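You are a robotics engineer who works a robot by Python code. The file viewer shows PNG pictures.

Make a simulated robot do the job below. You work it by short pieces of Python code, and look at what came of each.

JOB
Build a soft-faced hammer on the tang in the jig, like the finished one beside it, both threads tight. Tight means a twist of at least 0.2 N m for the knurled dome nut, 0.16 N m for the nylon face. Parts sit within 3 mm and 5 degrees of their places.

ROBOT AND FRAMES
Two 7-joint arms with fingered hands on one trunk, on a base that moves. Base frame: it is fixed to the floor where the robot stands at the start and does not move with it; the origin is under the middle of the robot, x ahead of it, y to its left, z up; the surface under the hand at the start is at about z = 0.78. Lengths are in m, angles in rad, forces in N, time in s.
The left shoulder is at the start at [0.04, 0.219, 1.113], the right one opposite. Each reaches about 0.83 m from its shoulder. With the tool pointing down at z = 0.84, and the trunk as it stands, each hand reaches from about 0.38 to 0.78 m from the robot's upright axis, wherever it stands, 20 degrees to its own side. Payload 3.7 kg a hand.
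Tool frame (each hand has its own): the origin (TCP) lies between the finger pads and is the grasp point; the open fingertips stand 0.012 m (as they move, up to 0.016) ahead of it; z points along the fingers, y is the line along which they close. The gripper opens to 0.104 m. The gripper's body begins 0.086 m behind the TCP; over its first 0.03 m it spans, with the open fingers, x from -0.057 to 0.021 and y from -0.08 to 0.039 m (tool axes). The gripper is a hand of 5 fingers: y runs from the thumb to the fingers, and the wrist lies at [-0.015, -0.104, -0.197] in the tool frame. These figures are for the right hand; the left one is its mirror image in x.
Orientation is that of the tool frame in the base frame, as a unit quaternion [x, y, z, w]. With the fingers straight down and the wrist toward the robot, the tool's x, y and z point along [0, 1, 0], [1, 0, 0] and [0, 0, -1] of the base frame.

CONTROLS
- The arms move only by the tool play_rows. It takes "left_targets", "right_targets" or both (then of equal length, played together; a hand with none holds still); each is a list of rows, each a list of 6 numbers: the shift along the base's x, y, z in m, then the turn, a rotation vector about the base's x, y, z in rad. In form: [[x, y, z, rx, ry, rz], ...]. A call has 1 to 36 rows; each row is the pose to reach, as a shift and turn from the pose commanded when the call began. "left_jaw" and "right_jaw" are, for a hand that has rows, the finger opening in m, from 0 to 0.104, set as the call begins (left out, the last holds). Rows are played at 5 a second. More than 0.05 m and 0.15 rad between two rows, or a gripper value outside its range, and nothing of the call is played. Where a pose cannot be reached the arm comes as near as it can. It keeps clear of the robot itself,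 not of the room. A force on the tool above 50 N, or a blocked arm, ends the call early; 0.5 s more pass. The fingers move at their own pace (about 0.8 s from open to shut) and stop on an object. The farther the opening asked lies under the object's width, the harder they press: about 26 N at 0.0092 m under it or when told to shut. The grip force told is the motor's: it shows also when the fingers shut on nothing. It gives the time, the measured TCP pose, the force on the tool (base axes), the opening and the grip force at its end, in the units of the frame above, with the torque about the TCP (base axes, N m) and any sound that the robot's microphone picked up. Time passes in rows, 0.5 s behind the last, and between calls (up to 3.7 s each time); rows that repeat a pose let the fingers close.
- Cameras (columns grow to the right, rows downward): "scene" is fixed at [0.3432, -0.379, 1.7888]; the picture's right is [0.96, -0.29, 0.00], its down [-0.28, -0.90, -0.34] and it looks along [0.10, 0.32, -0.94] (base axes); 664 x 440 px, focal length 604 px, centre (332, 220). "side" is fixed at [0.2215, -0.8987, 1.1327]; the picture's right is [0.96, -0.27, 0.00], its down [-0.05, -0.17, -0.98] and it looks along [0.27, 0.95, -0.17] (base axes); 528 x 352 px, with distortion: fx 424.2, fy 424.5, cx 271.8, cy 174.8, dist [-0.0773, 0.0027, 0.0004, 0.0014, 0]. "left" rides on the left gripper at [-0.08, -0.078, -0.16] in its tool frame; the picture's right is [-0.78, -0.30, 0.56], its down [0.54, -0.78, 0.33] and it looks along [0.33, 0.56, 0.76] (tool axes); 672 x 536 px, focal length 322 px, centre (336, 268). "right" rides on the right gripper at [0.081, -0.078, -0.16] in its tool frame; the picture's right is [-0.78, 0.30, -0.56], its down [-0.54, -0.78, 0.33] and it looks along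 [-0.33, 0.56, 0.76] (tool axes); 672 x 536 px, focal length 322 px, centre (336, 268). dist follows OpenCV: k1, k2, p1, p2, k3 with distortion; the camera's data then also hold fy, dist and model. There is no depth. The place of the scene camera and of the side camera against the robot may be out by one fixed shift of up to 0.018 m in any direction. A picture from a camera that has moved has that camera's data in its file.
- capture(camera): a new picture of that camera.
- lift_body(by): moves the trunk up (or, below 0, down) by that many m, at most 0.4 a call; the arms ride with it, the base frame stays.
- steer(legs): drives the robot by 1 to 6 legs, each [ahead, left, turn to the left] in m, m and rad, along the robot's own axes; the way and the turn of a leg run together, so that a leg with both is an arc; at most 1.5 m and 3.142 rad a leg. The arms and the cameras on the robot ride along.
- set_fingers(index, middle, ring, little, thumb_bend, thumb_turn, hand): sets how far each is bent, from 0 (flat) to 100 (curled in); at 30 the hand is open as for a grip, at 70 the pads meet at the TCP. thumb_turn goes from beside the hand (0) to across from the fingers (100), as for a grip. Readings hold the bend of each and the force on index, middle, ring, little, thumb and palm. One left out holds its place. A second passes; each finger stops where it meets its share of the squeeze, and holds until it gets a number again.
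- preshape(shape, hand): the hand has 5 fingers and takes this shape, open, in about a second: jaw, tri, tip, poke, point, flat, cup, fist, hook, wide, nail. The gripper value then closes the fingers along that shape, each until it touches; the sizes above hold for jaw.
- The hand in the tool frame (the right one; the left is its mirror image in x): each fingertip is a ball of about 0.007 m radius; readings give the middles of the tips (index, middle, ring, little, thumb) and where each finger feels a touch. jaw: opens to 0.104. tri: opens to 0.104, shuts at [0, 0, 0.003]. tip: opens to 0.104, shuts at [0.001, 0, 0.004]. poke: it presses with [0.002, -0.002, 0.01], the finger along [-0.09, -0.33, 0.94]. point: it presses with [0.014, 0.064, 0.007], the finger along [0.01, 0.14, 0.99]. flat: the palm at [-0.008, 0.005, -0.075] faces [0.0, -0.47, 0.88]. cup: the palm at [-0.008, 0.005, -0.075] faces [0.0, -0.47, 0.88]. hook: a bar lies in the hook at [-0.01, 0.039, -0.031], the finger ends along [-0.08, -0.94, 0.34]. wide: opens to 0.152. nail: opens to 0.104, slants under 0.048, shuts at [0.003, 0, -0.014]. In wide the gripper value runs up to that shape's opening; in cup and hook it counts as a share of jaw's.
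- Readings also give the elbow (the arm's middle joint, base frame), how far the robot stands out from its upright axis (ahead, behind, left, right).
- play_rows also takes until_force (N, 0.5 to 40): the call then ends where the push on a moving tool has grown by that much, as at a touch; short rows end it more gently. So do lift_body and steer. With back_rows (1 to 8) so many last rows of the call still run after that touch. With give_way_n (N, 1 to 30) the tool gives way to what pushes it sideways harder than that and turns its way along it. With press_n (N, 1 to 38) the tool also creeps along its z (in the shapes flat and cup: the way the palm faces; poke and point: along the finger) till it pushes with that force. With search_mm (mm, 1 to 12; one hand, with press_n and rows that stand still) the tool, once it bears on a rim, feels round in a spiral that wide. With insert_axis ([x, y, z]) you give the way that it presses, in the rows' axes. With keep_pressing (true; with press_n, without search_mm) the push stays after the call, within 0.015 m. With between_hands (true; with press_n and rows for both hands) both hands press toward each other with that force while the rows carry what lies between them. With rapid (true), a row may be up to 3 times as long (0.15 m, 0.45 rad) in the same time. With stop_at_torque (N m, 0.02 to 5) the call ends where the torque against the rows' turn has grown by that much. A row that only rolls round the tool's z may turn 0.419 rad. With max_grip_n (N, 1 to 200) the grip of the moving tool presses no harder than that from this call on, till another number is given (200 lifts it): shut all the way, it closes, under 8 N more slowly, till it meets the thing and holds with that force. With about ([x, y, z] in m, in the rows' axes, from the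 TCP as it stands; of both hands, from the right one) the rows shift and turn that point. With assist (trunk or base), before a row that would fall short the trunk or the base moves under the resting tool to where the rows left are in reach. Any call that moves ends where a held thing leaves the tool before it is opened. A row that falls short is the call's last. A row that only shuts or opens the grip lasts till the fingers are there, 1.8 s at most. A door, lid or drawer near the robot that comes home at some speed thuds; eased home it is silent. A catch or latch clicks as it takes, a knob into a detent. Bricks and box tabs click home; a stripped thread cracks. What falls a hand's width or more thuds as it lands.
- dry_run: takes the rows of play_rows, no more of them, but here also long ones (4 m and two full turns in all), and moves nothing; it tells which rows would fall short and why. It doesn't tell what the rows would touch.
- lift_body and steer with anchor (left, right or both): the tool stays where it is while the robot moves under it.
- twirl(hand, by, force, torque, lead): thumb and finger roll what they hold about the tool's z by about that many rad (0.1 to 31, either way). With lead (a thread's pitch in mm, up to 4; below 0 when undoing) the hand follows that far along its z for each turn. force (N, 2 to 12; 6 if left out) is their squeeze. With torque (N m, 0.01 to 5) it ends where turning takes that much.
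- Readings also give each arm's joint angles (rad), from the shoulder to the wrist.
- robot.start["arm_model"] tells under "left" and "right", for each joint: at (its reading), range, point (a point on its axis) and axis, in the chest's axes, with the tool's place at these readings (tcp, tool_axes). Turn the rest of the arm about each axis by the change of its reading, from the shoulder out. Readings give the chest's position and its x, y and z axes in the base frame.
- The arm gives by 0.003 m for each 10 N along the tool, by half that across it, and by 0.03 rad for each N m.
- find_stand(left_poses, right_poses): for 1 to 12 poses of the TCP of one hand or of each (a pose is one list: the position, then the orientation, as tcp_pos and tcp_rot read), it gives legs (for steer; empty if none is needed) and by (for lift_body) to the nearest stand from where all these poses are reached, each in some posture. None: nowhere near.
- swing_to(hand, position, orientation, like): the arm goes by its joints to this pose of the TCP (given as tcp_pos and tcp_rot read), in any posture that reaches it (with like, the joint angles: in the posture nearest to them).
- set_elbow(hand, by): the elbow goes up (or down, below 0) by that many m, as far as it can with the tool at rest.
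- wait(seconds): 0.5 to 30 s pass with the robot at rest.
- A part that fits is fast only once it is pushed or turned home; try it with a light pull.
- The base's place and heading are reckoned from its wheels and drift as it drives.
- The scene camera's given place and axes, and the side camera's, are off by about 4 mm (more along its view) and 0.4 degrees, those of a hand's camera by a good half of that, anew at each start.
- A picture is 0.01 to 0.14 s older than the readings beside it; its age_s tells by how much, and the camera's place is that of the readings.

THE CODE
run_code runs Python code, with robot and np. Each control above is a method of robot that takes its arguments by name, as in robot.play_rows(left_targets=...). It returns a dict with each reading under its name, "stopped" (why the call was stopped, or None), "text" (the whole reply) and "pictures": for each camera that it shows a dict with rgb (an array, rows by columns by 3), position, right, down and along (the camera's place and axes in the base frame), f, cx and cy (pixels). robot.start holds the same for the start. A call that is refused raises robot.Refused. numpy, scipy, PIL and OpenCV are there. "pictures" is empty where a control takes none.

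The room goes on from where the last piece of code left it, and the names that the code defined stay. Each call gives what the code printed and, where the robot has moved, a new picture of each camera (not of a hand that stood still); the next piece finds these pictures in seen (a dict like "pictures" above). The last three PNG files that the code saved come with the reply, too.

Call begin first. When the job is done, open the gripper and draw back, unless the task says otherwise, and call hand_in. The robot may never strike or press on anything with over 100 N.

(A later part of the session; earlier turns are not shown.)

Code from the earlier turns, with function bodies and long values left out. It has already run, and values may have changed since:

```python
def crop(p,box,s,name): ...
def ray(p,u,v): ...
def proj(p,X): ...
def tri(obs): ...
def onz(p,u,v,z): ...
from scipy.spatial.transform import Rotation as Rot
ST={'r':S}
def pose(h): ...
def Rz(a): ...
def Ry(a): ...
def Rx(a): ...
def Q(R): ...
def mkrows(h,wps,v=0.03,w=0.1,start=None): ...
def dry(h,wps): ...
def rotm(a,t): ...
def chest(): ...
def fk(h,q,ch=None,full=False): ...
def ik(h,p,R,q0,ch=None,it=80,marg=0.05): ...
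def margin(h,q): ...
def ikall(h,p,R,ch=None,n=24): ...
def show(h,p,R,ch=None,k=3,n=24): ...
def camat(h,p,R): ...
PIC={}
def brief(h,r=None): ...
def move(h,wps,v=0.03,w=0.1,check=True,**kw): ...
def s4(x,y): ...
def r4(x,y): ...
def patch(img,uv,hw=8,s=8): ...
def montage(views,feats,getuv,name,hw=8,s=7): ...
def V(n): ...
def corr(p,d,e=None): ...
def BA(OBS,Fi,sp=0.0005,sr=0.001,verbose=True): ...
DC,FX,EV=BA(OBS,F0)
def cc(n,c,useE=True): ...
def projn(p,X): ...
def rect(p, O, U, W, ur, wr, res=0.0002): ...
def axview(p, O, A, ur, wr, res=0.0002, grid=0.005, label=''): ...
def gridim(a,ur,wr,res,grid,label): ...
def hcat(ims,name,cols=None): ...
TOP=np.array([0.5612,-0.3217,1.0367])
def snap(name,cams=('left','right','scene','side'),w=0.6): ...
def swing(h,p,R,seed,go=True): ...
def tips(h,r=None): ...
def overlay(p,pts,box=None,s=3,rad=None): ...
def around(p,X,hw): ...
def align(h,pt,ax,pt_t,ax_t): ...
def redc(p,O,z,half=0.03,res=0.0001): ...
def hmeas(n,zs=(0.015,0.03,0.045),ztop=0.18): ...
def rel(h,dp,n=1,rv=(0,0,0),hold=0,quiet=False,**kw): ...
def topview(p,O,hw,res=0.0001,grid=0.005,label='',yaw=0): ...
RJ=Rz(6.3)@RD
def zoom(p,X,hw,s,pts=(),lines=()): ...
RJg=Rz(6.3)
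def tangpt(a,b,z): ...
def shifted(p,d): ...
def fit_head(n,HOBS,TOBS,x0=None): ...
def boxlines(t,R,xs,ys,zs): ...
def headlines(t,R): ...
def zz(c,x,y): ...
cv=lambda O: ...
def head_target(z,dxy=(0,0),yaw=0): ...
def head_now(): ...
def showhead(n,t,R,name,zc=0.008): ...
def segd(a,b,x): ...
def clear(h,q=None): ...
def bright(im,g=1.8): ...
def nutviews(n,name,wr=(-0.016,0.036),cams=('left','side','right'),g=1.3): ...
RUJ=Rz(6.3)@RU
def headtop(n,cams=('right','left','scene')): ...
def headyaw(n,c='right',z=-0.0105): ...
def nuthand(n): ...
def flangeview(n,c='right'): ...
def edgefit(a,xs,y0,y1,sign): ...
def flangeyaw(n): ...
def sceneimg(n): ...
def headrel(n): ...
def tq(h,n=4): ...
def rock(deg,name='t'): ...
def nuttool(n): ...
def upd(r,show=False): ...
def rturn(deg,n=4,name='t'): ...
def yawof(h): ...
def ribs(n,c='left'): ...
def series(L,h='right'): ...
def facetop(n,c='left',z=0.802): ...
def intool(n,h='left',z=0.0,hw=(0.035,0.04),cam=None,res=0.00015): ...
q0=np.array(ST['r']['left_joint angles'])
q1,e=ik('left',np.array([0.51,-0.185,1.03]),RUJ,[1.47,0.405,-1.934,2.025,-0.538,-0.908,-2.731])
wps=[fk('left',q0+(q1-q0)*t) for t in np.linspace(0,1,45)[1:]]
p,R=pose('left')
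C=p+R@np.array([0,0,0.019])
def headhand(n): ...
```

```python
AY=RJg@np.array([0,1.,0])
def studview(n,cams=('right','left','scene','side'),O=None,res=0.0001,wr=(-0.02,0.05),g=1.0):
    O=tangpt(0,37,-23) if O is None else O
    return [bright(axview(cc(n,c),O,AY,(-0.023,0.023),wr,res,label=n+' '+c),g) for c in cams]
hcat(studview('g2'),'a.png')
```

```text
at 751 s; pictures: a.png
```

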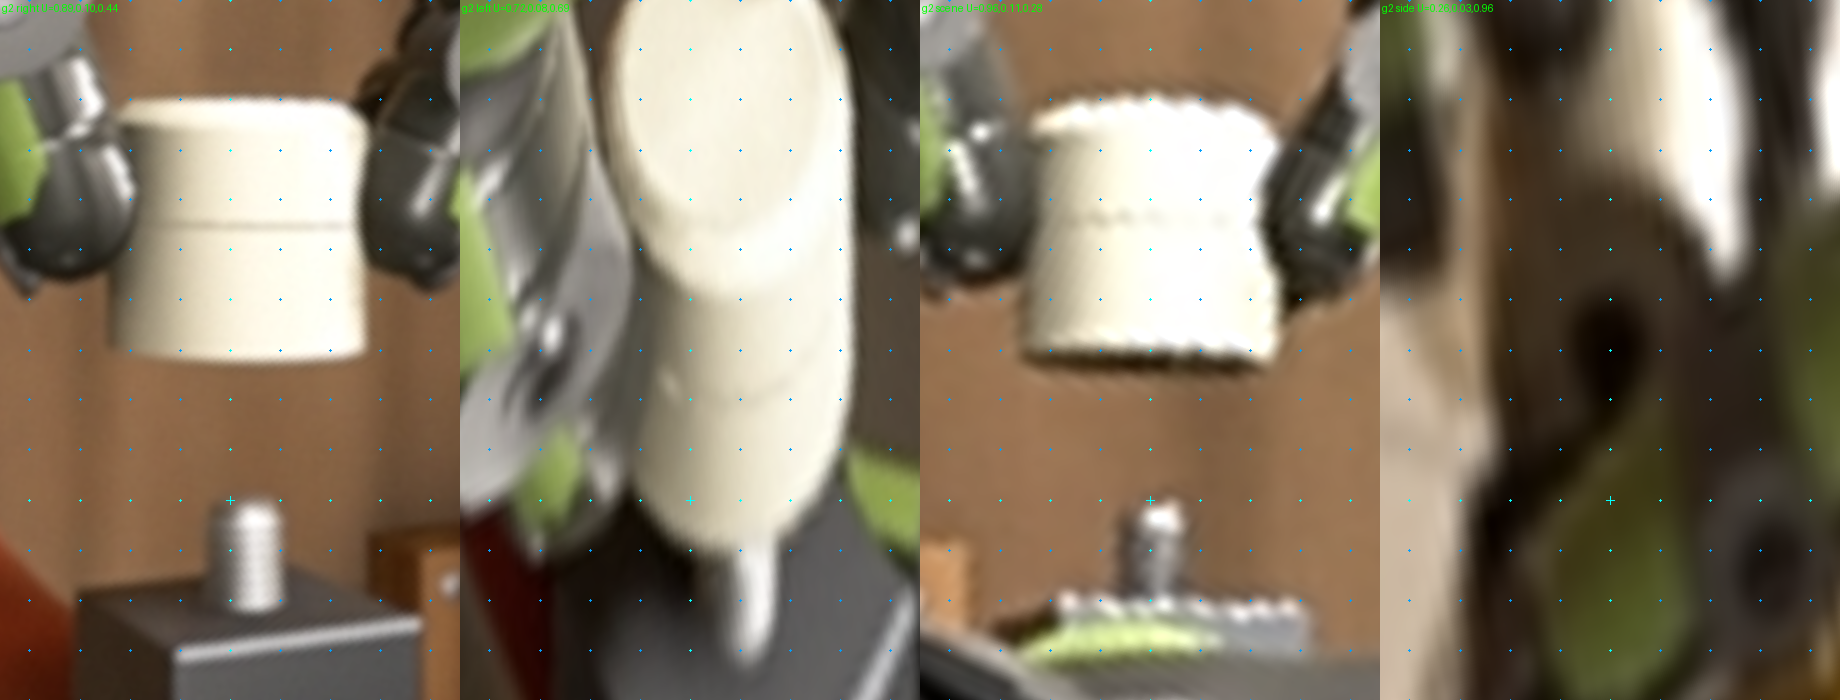

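```python
def handcam(h='left'):
    ps=[];Rs=[]
    for n,d in PIC.items():
        if h in d and 'state' in d:
            s=d['state']; p=np.array(s[h+'_tcp_pos']); R=Rot.from_quat(s[h+'_tcp_rot']).as_matrix(); c=corr(d[h],DC[h],None)
            ps.append(R.T@(np.array(c['position'])-p)); Rs.append(R.T@np.array([c['right'],c['down'],c['along']]).T)
    ps=np.array(ps); Rm=Rot.from_matrix(np.array(Rs)).mean().as_matrix()
    return ps.mean(0),ps.std(0),Rm
HC={h:handcam(h) for h in ('left','right')}; print(HC)
def toolcam(n,h='left'):
    c=dict(cc(n,h)); p,_,R=HC[h]; c['position']=p; c['right'],c['down'],c['along']=R[:,0],R[:,1],R[:,2]; return c
def circ(C,A,r,n=48):
    A=np.array(A,float);A/=np.linalg.norm(A); u=np.cross(A,[0.3,0.5,0.81]);u/=np.linalg.norm(u);v=np.cross(A,u)
    return [np.array(C)+r*(u*np.cos(t)+v*np.sin(t)) for t in np.linspace(0,2*np.pi,n+1)]
def cyl_lines(B,A,secs):
    A=np.array(A,float)/np.linalg.norm(A); L=[]
    for d,r in secs:
        c=circ(np.array(B)+A*d,A,r); L+=list(zip(c[:-1:2],c[1::2]))
    return L
B0=np.array([0.0002,-0.0003,0.0195])
L=cyl_lines(B0,[0,0,-1],[(0,0.013),(0.0245,0.0117)])
hcat([zoom(toolcam(n),np.array([0,0,0.007]),38,8,lines=L) for n in ('f3','f6','g2')],'a.png')
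```

```text
{'left': (array([-0.079 , -0.0756, -0.159 ]), array([0.0015, 0.0011, 0.0008]), array([[-0.7739,  0.5383,  0.3336],
       [-0.3001, -0.7756,  0.5553],
       [ 0.5577,  0.3296,  0.7618]])), 'right': (array([ 0.0791, -0.0802, -0.1565]), array([0.001 , 0.0011, 0.001 ]), array([[-0.7748, -0.534 , -0.3385],
       [ 0.292 , -0.7771,  0.5575],
       [-0.5607,  0.3331,  0.758 ]]))}
at 751 s; pictures: a.png
```

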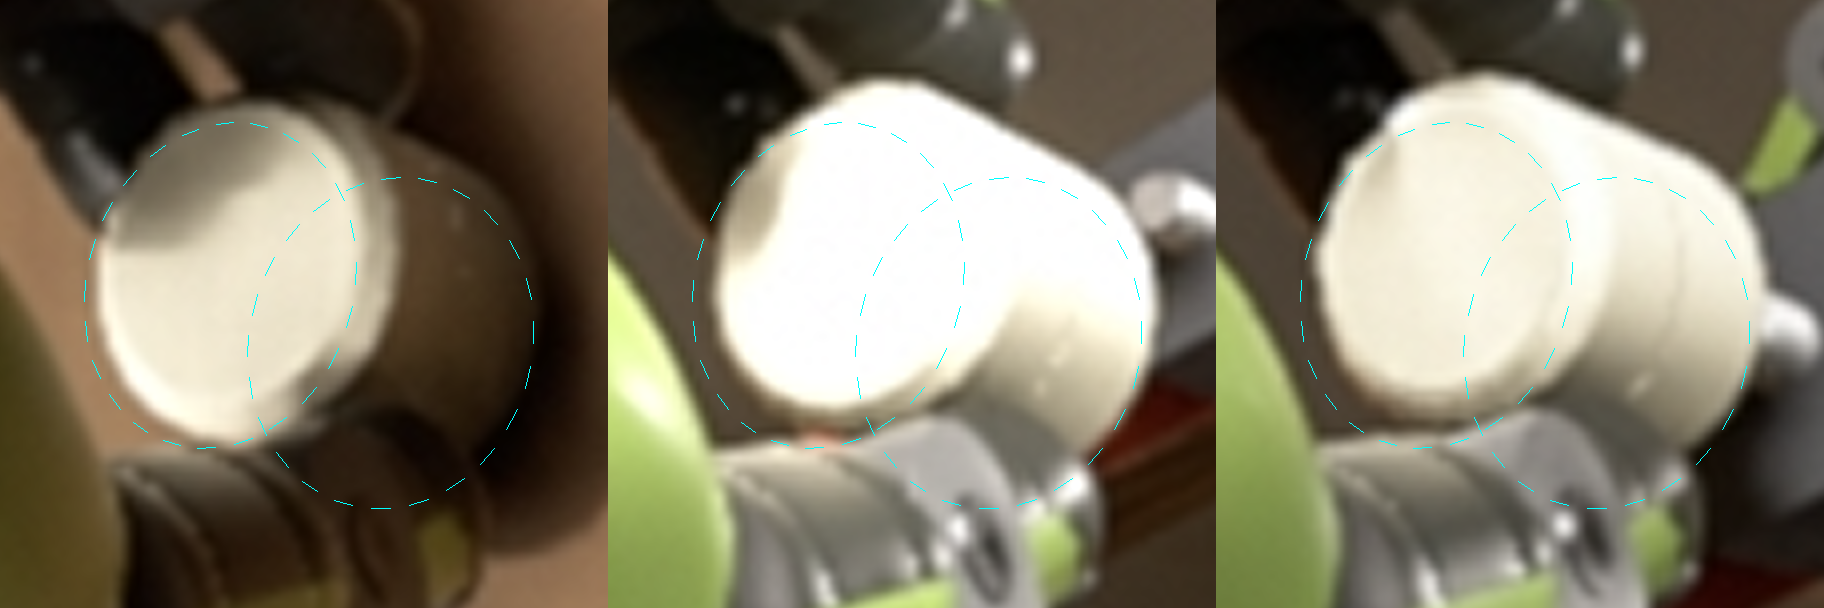

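```python
rel('left',-0.0115*AY+np.array([0.0004,0,0.0002]),4,hold=2,until_force=2)
snap('g3')
hcat(studview('g3',wr=(-0.02,0.04)),'a.png')
```

```text
left stop: None | p [ 0.555  -0.2627  1.0143] F [0.6, -0.2, 0.3] T [0.0, 0.04, -0.06] gap 0.0152 grip 8.2 ff [7.1, 3.1, 0.0, 0.0, 8.9, 0.1] elb [0.4139, 0.1756, 1.152] q [1.611, 0.07, -2.107, 1.681, -0.49, -0.916, -2.456]
   > left joints allow a turn about the tool's z of: [2.269, -6.283]
at 753 s; pictures: scene, left, side, a.png
```

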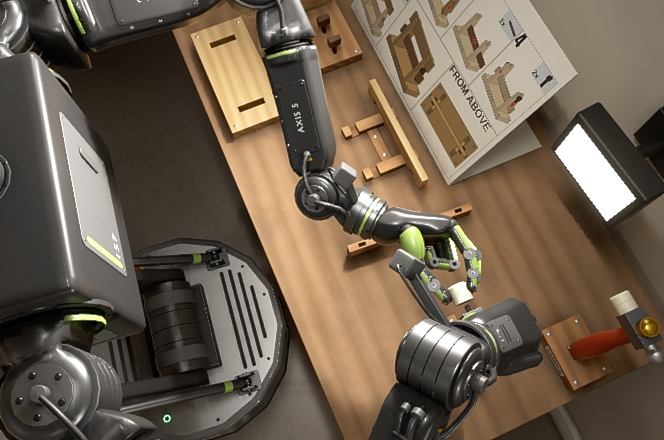

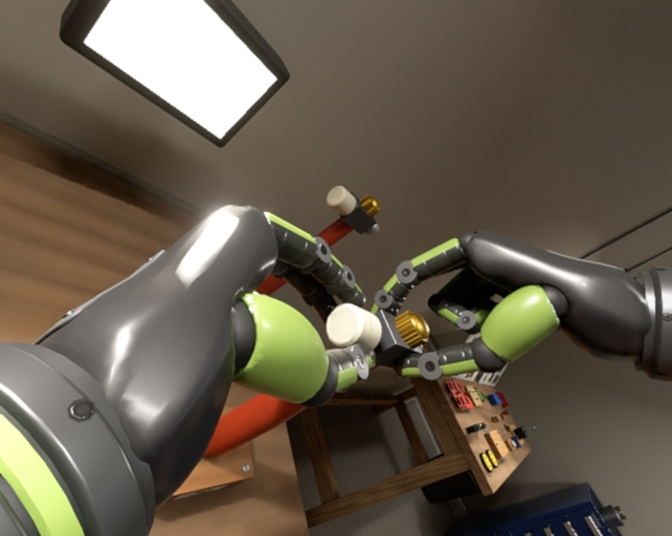

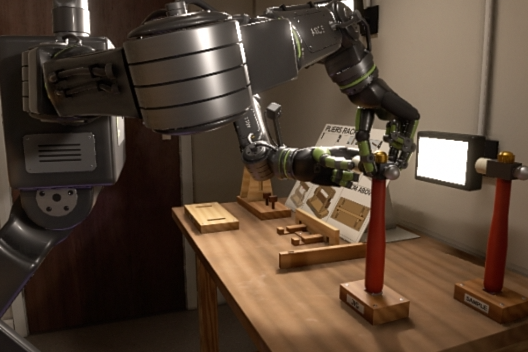

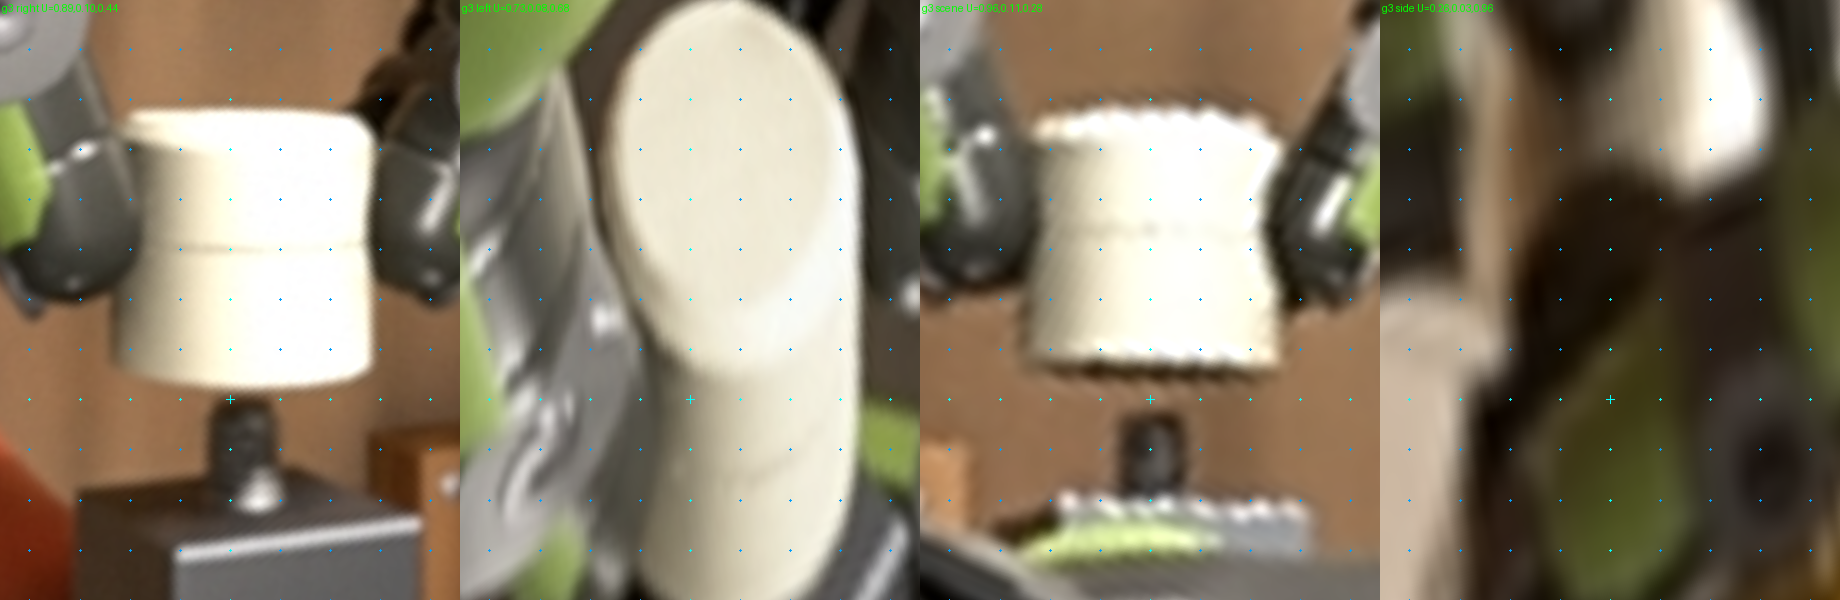

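```python
rel('left',-0.008*AY,12,hold=1,until_force=1.8)
print(tq('left',2),tq('right',2))
snap('g4',w=0)
print(ST['r']['left_fingertips'],ST['r'].get('left_touch'))
hcat(studview('g4',wr=(-0.02,0.04)),'a.png')
```

```text
left stop: None | p [ 0.5547 -0.2697  1.0142] F [0.4, 0.5, -1.0] T [0.06, 0.01, 0.01] gap 0.0149 grip 5.3 ff [5.6, 3.1, 0.1, 0.0, 6.8, 0.0] elb [0.4166, 0.1719, 1.1501] q [1.611, 0.054, -2.101, 1.663, -0.478, -0.913, -2.459]
   > left joints allow a turn about the tool's z of: [2.269, -6.283]
(array([ 0.025, -0.01 , -0.015]), array([ 0.085,  0.325, -1.005])) (array([0.005, 0.   , 0.02 ]), array([ 0.215, -0.34 , -0.17 ]))
[[-0.0089, 0.0153, 0.0042], [0.0084, 0.0156, 0.0039], [0.0253, -0.0051, -0.0661], [0.0356, -0.0054, -0.07], [-0.0003, -0.0178, 0.0028]] [[-0.0064, 0.0105, 0.0042], [0.0051, 0.0116, 0.0037], None, None, [0.0002, -0.0125, 0.0035]]
at 757 s; pictures: scene, left, side, a.png
```

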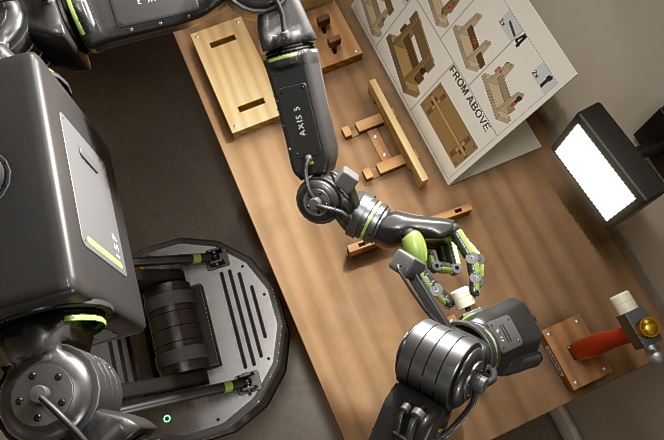

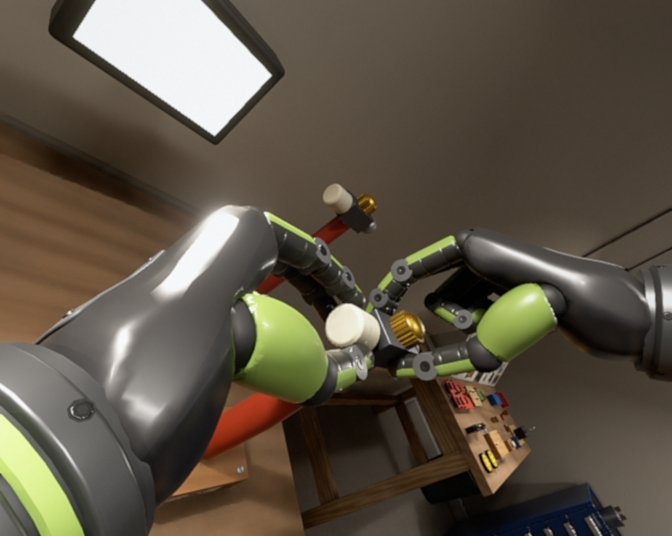

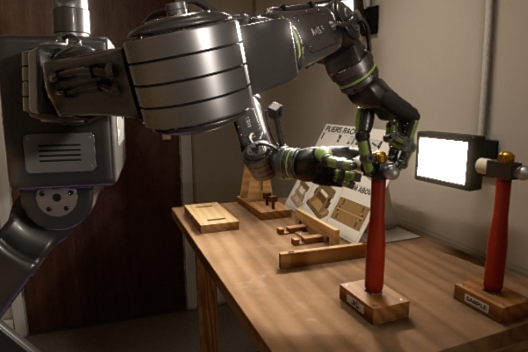

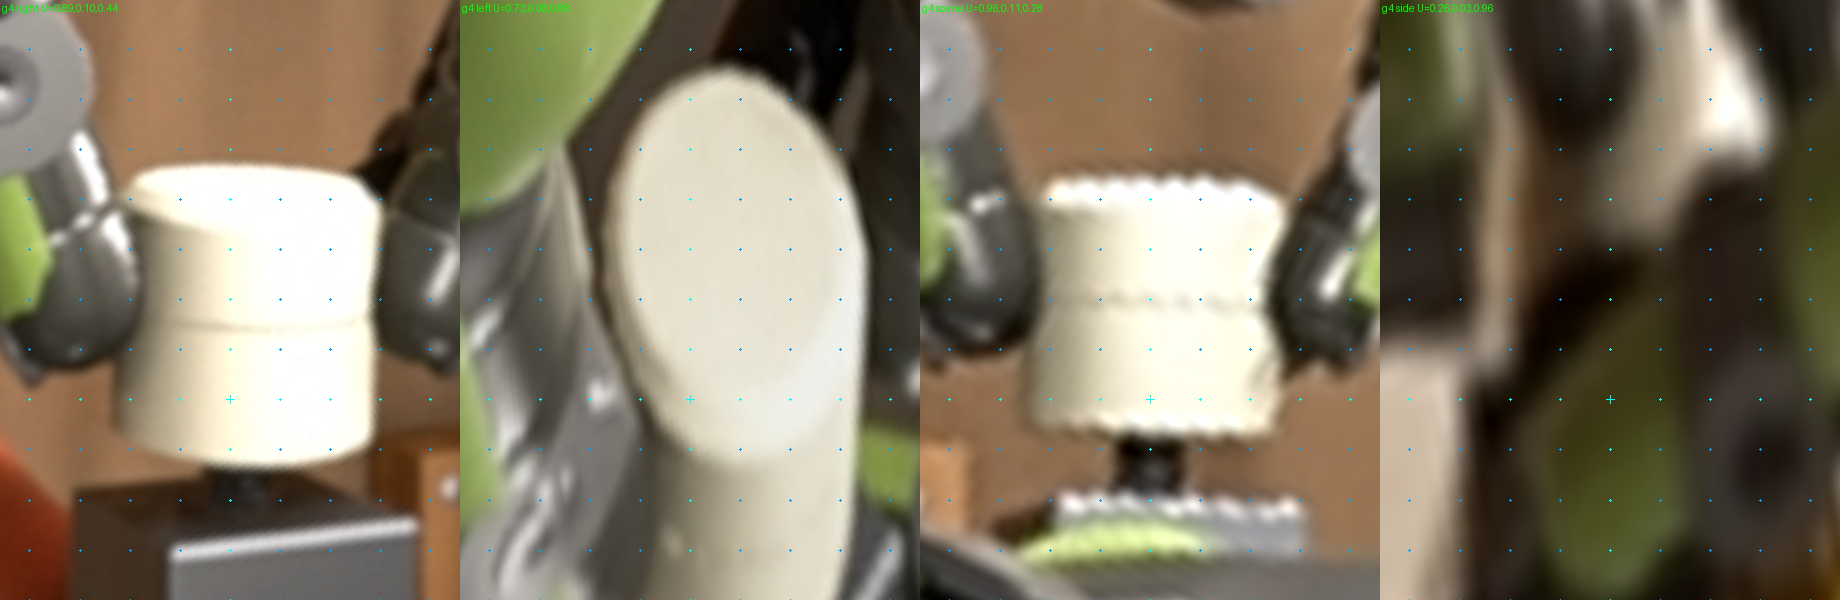

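```python
rel('left',[-0.0003,0,-0.0006],1,hold=1,quiet=True)
rel('left',-0.005*AY,10,hold=1,until_force=1.8)
print(tq('left',2),tq('right',2))
snap('g5',w=0)
print(ST['r']['left_fingertips'],ST['r'].get('left_touch'))
hcat(studview('g5',wr=(-0.02,0.04)),'a.png')
```

```text
!! stopped in row 8 (left hand): the force on the tool changed by as much as was asked; the commanded pose now lies on the row's line, as far along as the tool got ["stopped in row 8 (left hand): the force on the tool changed by as much as was asked; the commanded pose now lies on the row's line, as far along as the tool got"]
left stop: stopped in row 8 (left hand): the force on the tool changed by as much as was asked; the commanded pose now lies on the row's line, as far along as the tool got | p [ 0.5582 -0.2709  1.0137] F [-0.5, 1.1, 2.3] T [0.0, -0.02, -0.04] gap 0.0138 grip 8.3 ff [6.4, 2.6, 0.1, 0.0, 8.3, 0.1] elb [0.417, 0.1693, 1.149] q [1.606, 0.045, -2.1, 1.648, -0.48, -0.908, -2.457]
   > left joints allow a turn about the tool's z of: [2.269, -6.283]
   > stopped in row 8 (left hand): the force on the tool changed by as much as was asked; the commanded pose now lies on the row's line, as far along as the tool got
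(array([-0.015,  0.005, -0.01 ]), array([0.015, 0.605, 1.925])) (array([-0.005,  0.   , -0.015]), array([-0.515, -0.47 , -0.07 ]))
[[-0.0085, 0.0134, 0.004], [0.0089, 0.0153, 0.0032], [0.0258, -0.004, -0.0664], [0.0368, -0.0054, -0.0708], [0.0004, -0.0163, 0.0029]] [[-0.0074, 0.0108, 0.0043], [0.0057, 0.0107, 0.007], None, None, [0.0003, -0.0115, 0.0033]]
at 762 s; pictures: scene, left, side, a.png
```

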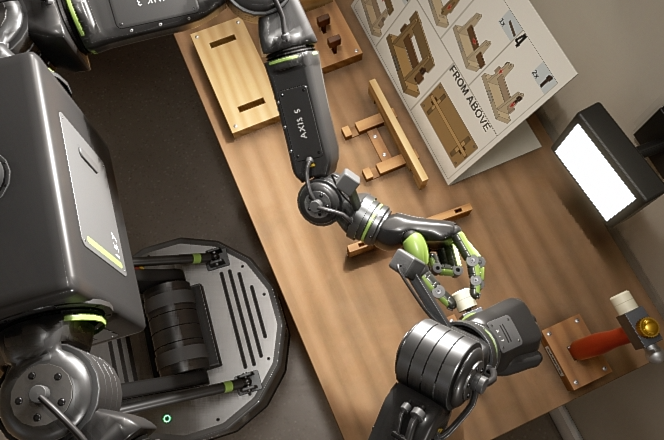

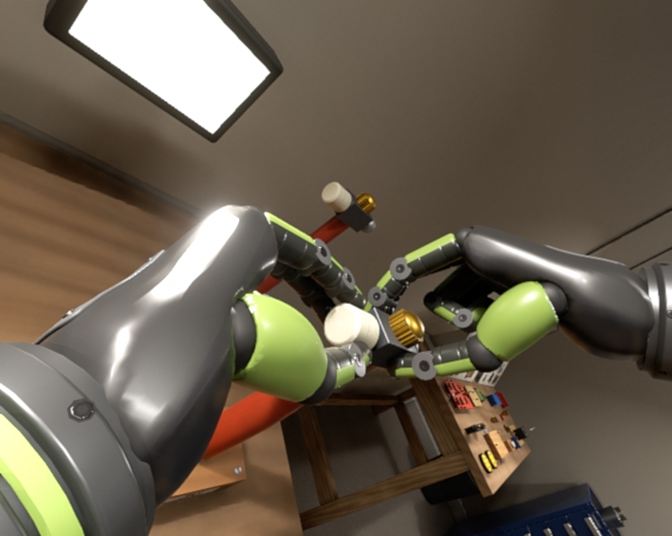

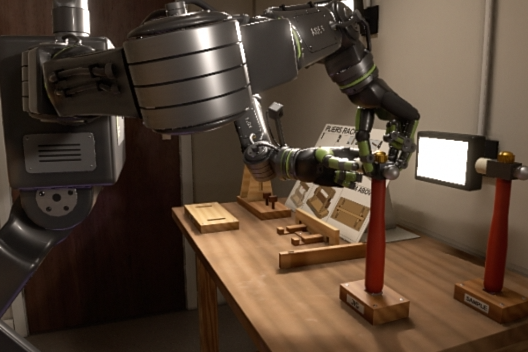

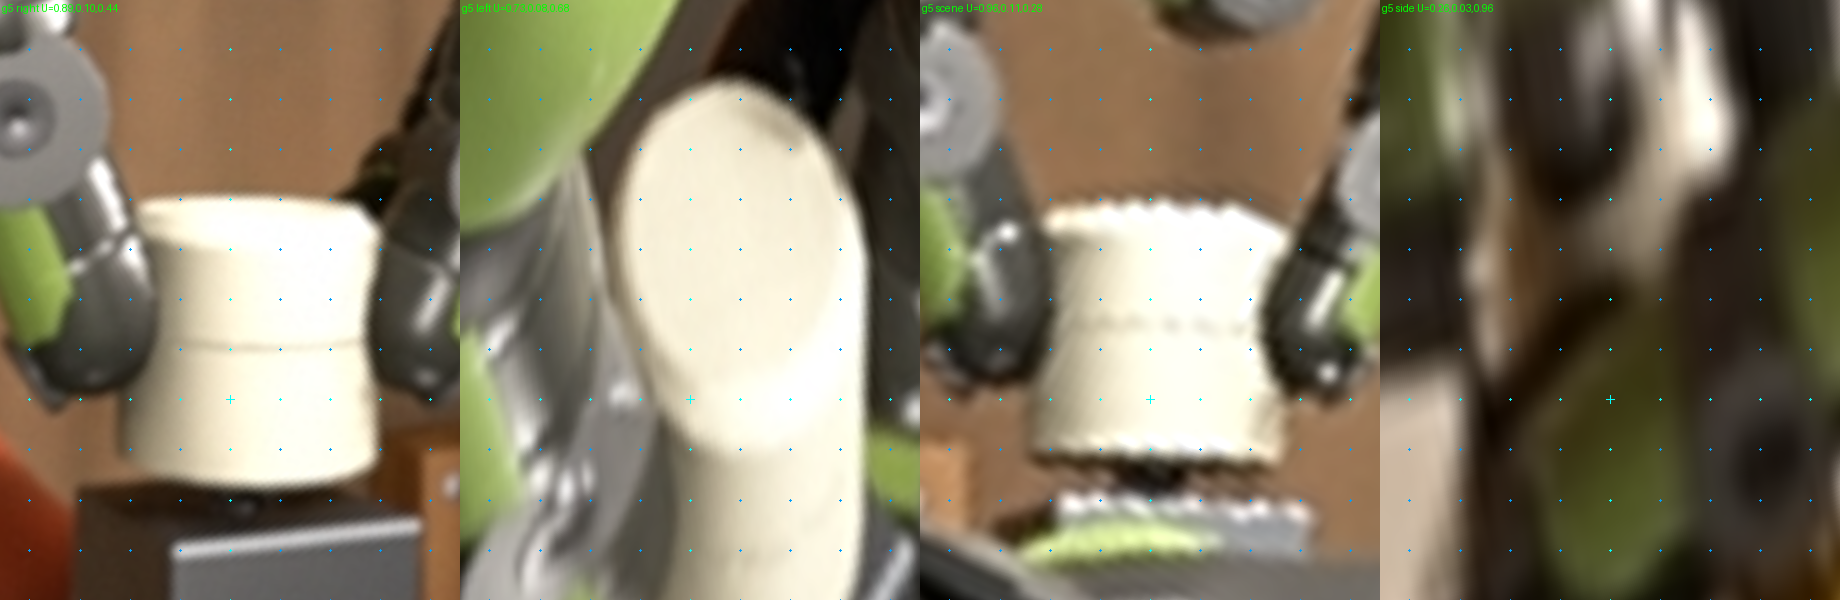

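```python
def lF(n=2):
    T,F=tq('left',n); f=RJg.T@F; t=RJg.T@T
    r=ST['r']; print('  left F(X,Y,Z)',f.round(1),'T',t.round(3),'ff',r['left_finger forces'],'gap',r['left_finger_gap'],'right F',(RJg.T@np.array(r['right_mean force'])).round(1)); return f,t
rel('left',[0,0,0.0004],1,hold=1,quiet=True); lF()
for k in range(4):
    r=rel('left',-0.0008*AY,2,hold=1,quiet=True); f,t=lF()
    if f[1]>1.5 or np.hypot(f[0],f[2])>3: break
snap('g6',w=0)
hcat(studview('g6',wr=(-0.02,0.04)),'a.png')
```

```text
left F(X,Y,Z) [0.6 1.1 2. ] T [-0.006 -0.009  0.03 ] ff [7.0, 2.5, 0.0, 0.0, 7.8, 0.0] gap 0.0136 right F [ 0.1 -0.9 -0. ]
  left F(X,Y,Z) [ 0.9  0.9 -0.2] T [0.015 0.044 0.01 ] ff [5.5, 2.6, 0.0, 0.0, 6.1, 0.1] gap 0.0133 right F [-1.3 -0.9  0.2]
  left F(X,Y,Z) [-0.1  2.   0.8] T [-0.009  0.011  0.01 ] ff [6.9, 3.3, 0.0, 0.0, 8.6, 0.1] gap 0.0142 right F [ 0.  -1.4 -0. ]
at 768 s; pictures: scene, side, a.png
```

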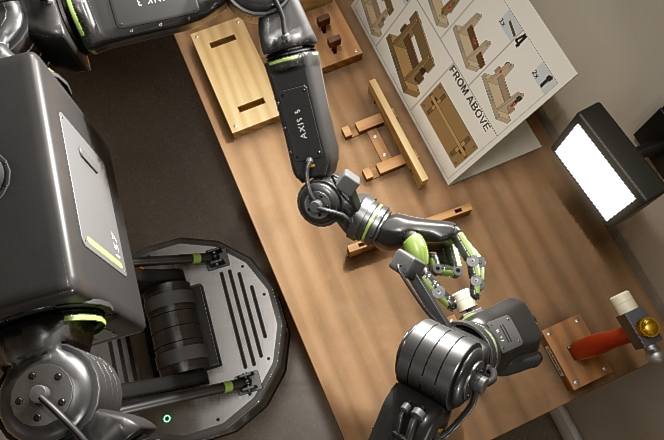

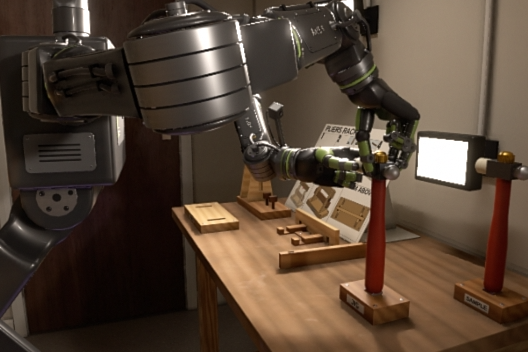

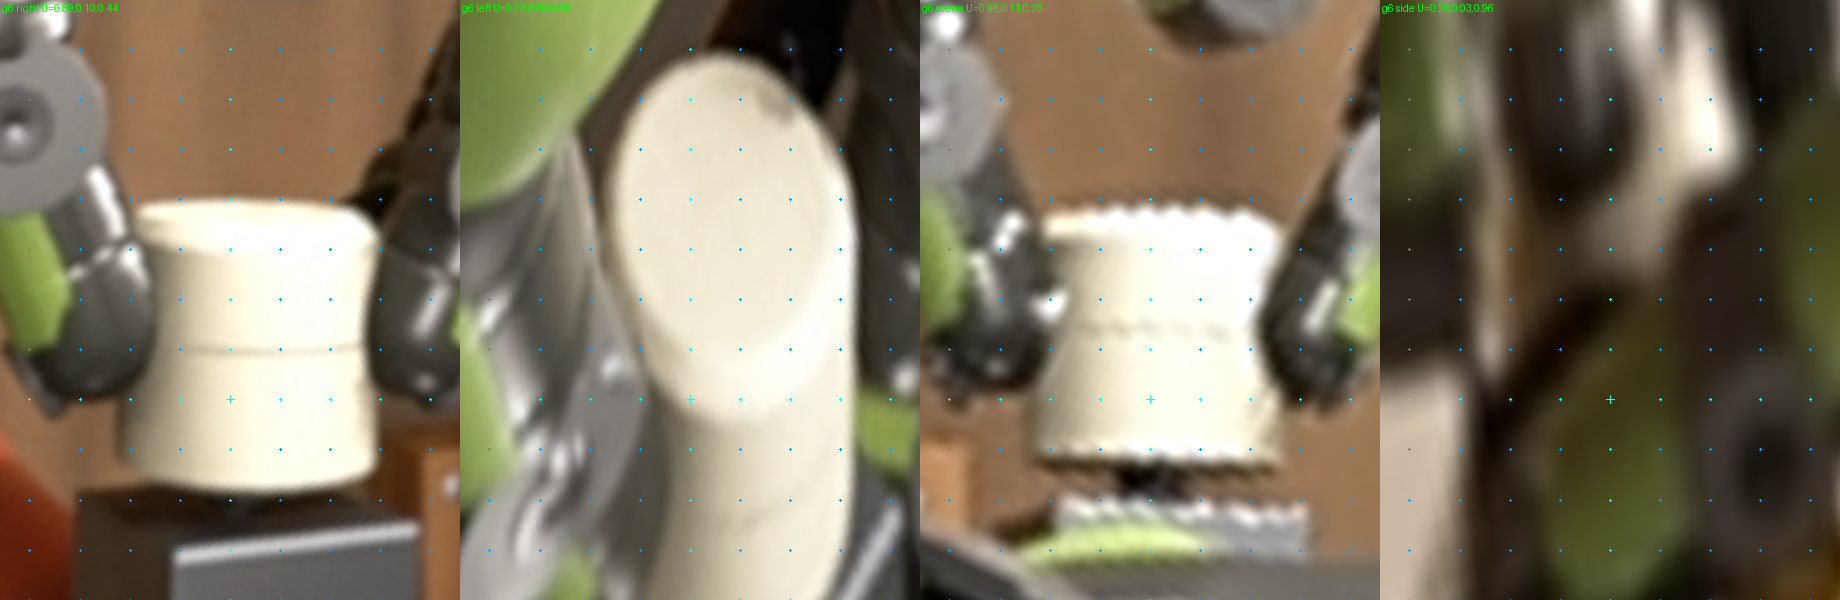

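```python
def lroll(deg,n=None,adv=0.0,ecc=(-0.0012,0.0005,0),**kw):
    p,R=pose('left'); ab=(R@np.array(ecc)).tolist()
    r=rel('left',-AY*adv,n or max(1,int(abs(deg)/4)),rv=-AY*np.radians(deg),about=ab,quiet=True,**kw); return r
def rollof():
    R=RUJ.T@pose('left')[1]; return np.degrees(np.arctan2(R[1,0],R[0,0]))
for k in range(4):
    r=lroll(25,adv=0.0002,stop_at_torque=0.1); print('roll %.1f'%rollof(),'first T',(RJg.T@np.array(r['left_ft_torque'])).round(2)); f,t=lF()
    snap('h%d'%k,w=0)
    if r['stopped'] or np.hypot(f[0],f[2])>3.5 or abs(f[1])>4 or min(ST['r']['left_finger forces'][:2])<0.7: break
hcat([studview('h%d'%j,('right',),wr=(-0.02,0.03))[0] for j in range(k+1)]+[studview('h%d'%j,('left',),wr=(-0.02,0.03))[0] for j in range(k+1)],'a.png',k+1)
```

```text
roll 25.1 first T [-0.01  0.01  0.04]
  left F(X,Y,Z) [-0.4  2.6  1.8] T [-0.016  0.037 -0.03 ] ff [7.2, 2.8, 0.0, 0.0, 8.0, 0.1] gap 0.0138 right F [ 0.8 -1.7  0. ]
roll 50.3 first T [-0.04  0.    0.03]
  left F(X,Y,Z) [-1.   2.4  1. ] T [0.005 0.045 0.025] ff [7.0, 2.6, 0.0, 0.0, 8.0, 0.1] gap 0.0144 right F [ 0.8 -1.9  0.1]
roll 75.4 first T [-0.    0.06 -0.01]
  left F(X,Y,Z) [-0.9  3.1  0.1] T [-0.027  0.033  0.005] ff [6.8, 2.8, 0.1, 0.0, 8.5, 0.0] gap 0.0142 right F [ 1.  -2.5 -0.1]
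roll 100.2 first T [-0.07  0.05 -0.02]
  left F(X,Y,Z) [-1.1  2.7 -0.9] T [-0.018  0.017 -0.005] ff [7.3, 2.6, 0.0, 0.0, 8.8, 0.0] gap 0.0135 right F [ 1.4 -2.6  0.2]
at 778 s; pictures: scene, left, side, a.png
```

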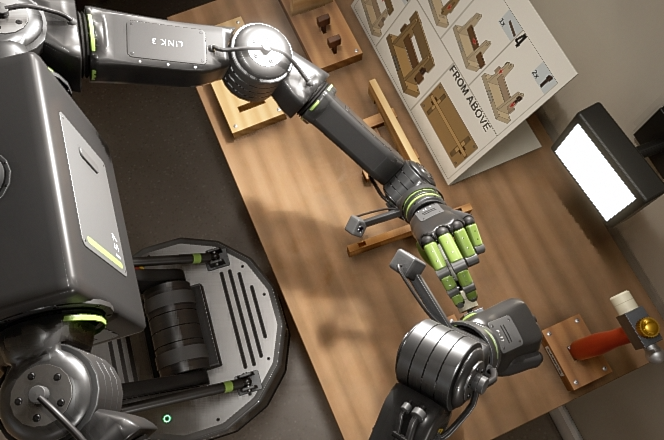

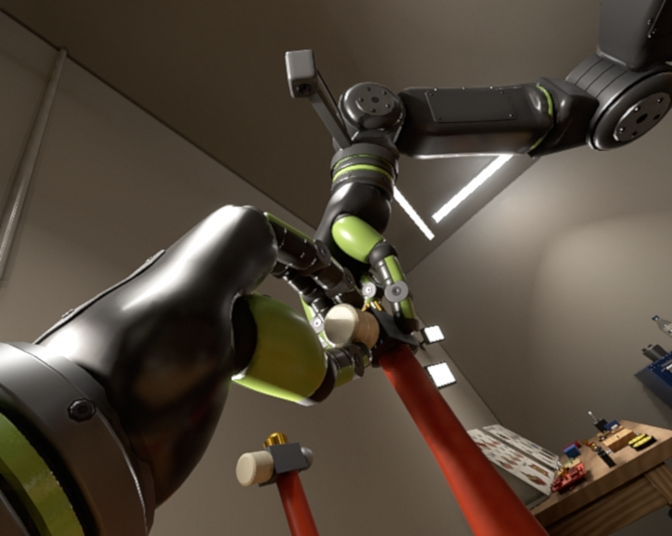

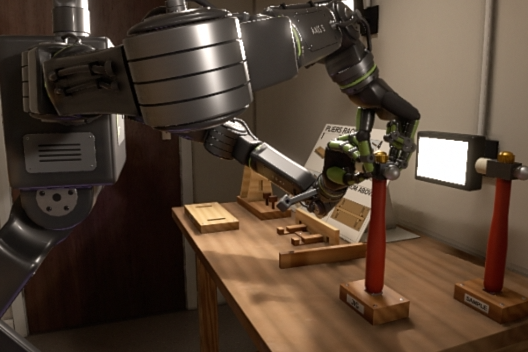

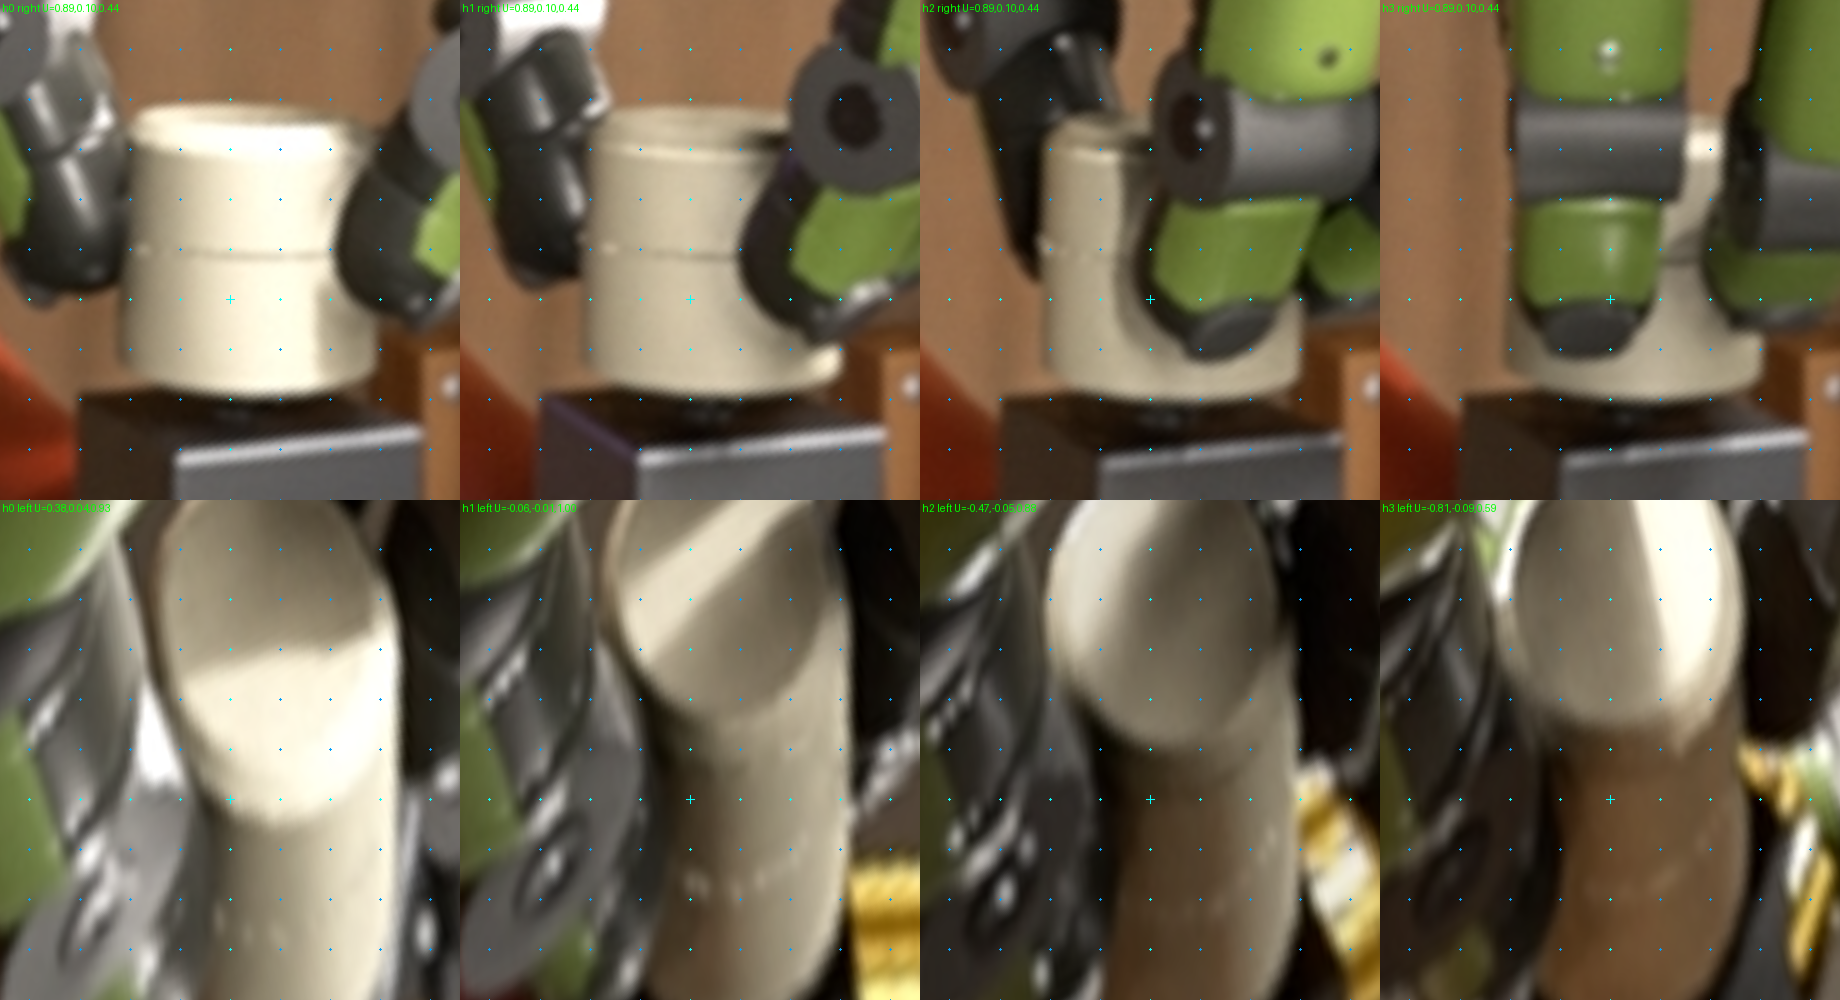

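```python
for k in range(6):
    rel('left',0.0008*AY,2,hold=1,quiet=True); f,t=lF()
    if f[1]<-1.5: break
snap('h4',w=0)
hcat(studview('h3',('right','scene'),wr=(-0.02,0.03))+studview('h4',('right','scene'),wr=(-0.02,0.03)),'a.png')
```

```text
left F(X,Y,Z) [-1.7  2.3 -0.6] T [ 0.001  0.005 -0.035] ff [7.6, 2.1, 0.0, 0.0, 8.8, 0.0] gap 0.0136 right F [ 1.7 -2.1  0.1]
  left F(X,Y,Z) [-1.7 -0.2 -2.3] T [-0.022 -0.018 -0.025] ff [6.6, 1.4, 0.0, 0.0, 8.2, 0.0] gap 0.0126 right F [ 2.  -0.6  0.8]
  left F(X,Y,Z) [-0.3  0.4  0.6] T [-0.036 -0.011  0.01 ] ff [7.4, 2.6, 0.0, 0.0, 8.0, 0.0] gap 0.0128 right F [ 0.6 -0.3  0.7]
  left F(X,Y,Z) [-0.1 -1.4 -1.2] T [ 0.002 -0.025  0.025] ff [6.4, 1.6, 0.1, 0.0, 8.3, 0.0] gap 0.0123 right F [0.5 1.2 1. ]
  left F(X,Y,Z) [-0.3 -1.8 -1.6] T [ 0.005 -0.001 -0.02 ] ff [6.3, 1.6, 0.0, 0.1, 8.3, 0.0] gap 0.0123 right F [0.5 1.2 0.6]
at 787 s; pictures: scene, side, a.png
```

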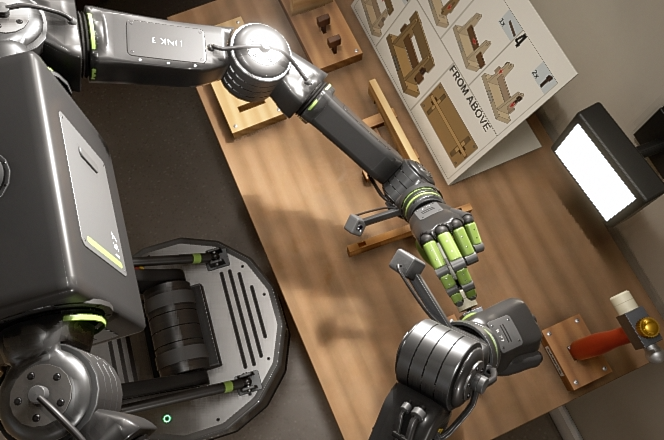

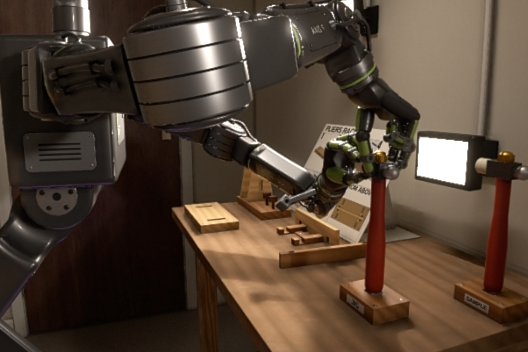

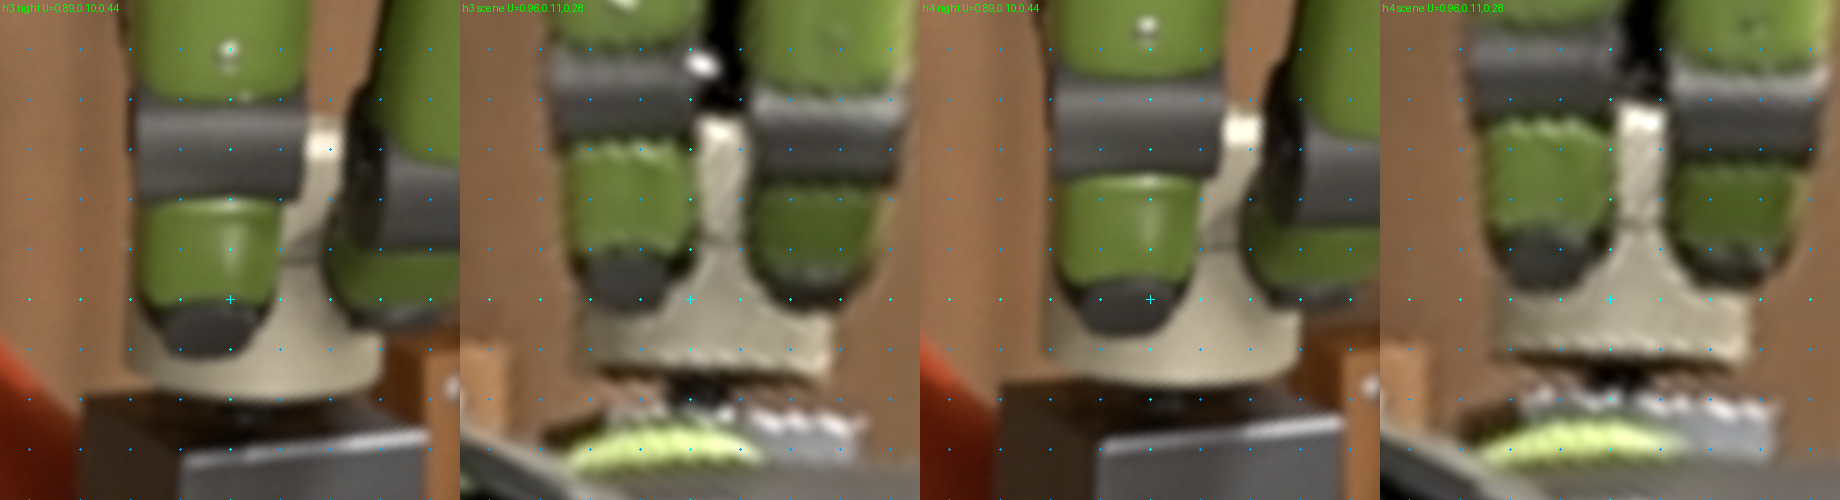

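```python
rel('left',-0.0014*AY,2,hold=1,quiet=True); lF()
rel('left',[0,0,0],1,hold=4,left_jaw=0.05)
snap('h5')
PL=pose('left')[0]; print('TCP in jig',(RJg.T@(PL-TOP)*1000).round(1))
rel('left',0.03*AY,4,quiet=True)
move('left',[(tangpt(1,80,-23),RUJ)],v=0.01,w=0.1,hold=1)
upd(robot.preshape(shape='tip',hand='left'))
rel('left',[0,0,0],1,hold=3,left_jaw=0.04)
snap('h6')
hcat(studview('h5',('right',),wr=(-0.02,0.04))+studview('h6',('right','scene','left'),wr=(-0.02,0.04)),'a.png')
```

```text
left F(X,Y,Z) [-0.8  0.5 -2.4] T [-0.004  0.006 -0.04 ] ff [6.6, 1.6, 0.0, 0.0, 9.0, 0.0] gap 0.0125 right F [ 0.8 -0.8  0.8]
left stop: None | p [ 0.5586 -0.2733  1.0153] F [0.6, 0.4, -0.2] T [-0.02, -0.04, 0.0] gap 0.0504 grip 0.1 ff [0.0, 0.0, 0.0, 0.0, 0.0, 0.1] elb [0.3892, 0.1363, 1.027] q [1.178, -0.049, -1.735, 0.817, -2.334, -1.178, -2.7]
   > left joints allow a turn about the tool's z of: [0.698, -1.222]
TCP in jig [  2.7  48.4 -21.3]
left stop: None | p [ 0.5544 -0.2399  1.0141] F [0.2, 0.2, -0.4] T [0.02, 0.0, -0.05] gap 0.0504 grip 0.1 ff [0.1, 0.0, 0.0, 0.0, 0.1, 0.0] elb [0.3951, 0.2322, 1.0526] q [1.272, 0.26, -1.716, 1.74, -0.515, -0.73, -2.89]
   > left joints allow a turn about the tool's z of: [2.443, -1.047]
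    err mm [0.9848 2.1734 0.4   ] deg [-0.0604  0.0541  0.0628]
left stop: None | p [ 0.5545 -0.2401  1.0142] F [-0.4, -0.2, 0.5] T [0.01, -0.01, 0.0] gap 0.0376 grip 0.1 ff [0.1, 0.0, 0.0, 0.0, 0.1, 0.0] elb [0.3951, 0.2322, 1.0526] q [1.272, 0.26, -1.716, 1.74, -0.517, -0.73, -2.892]
   > left joints allow a turn about the tool's z of: [2.443, -1.047]
at 800 s; pictures: scene, left, side, a.png
```

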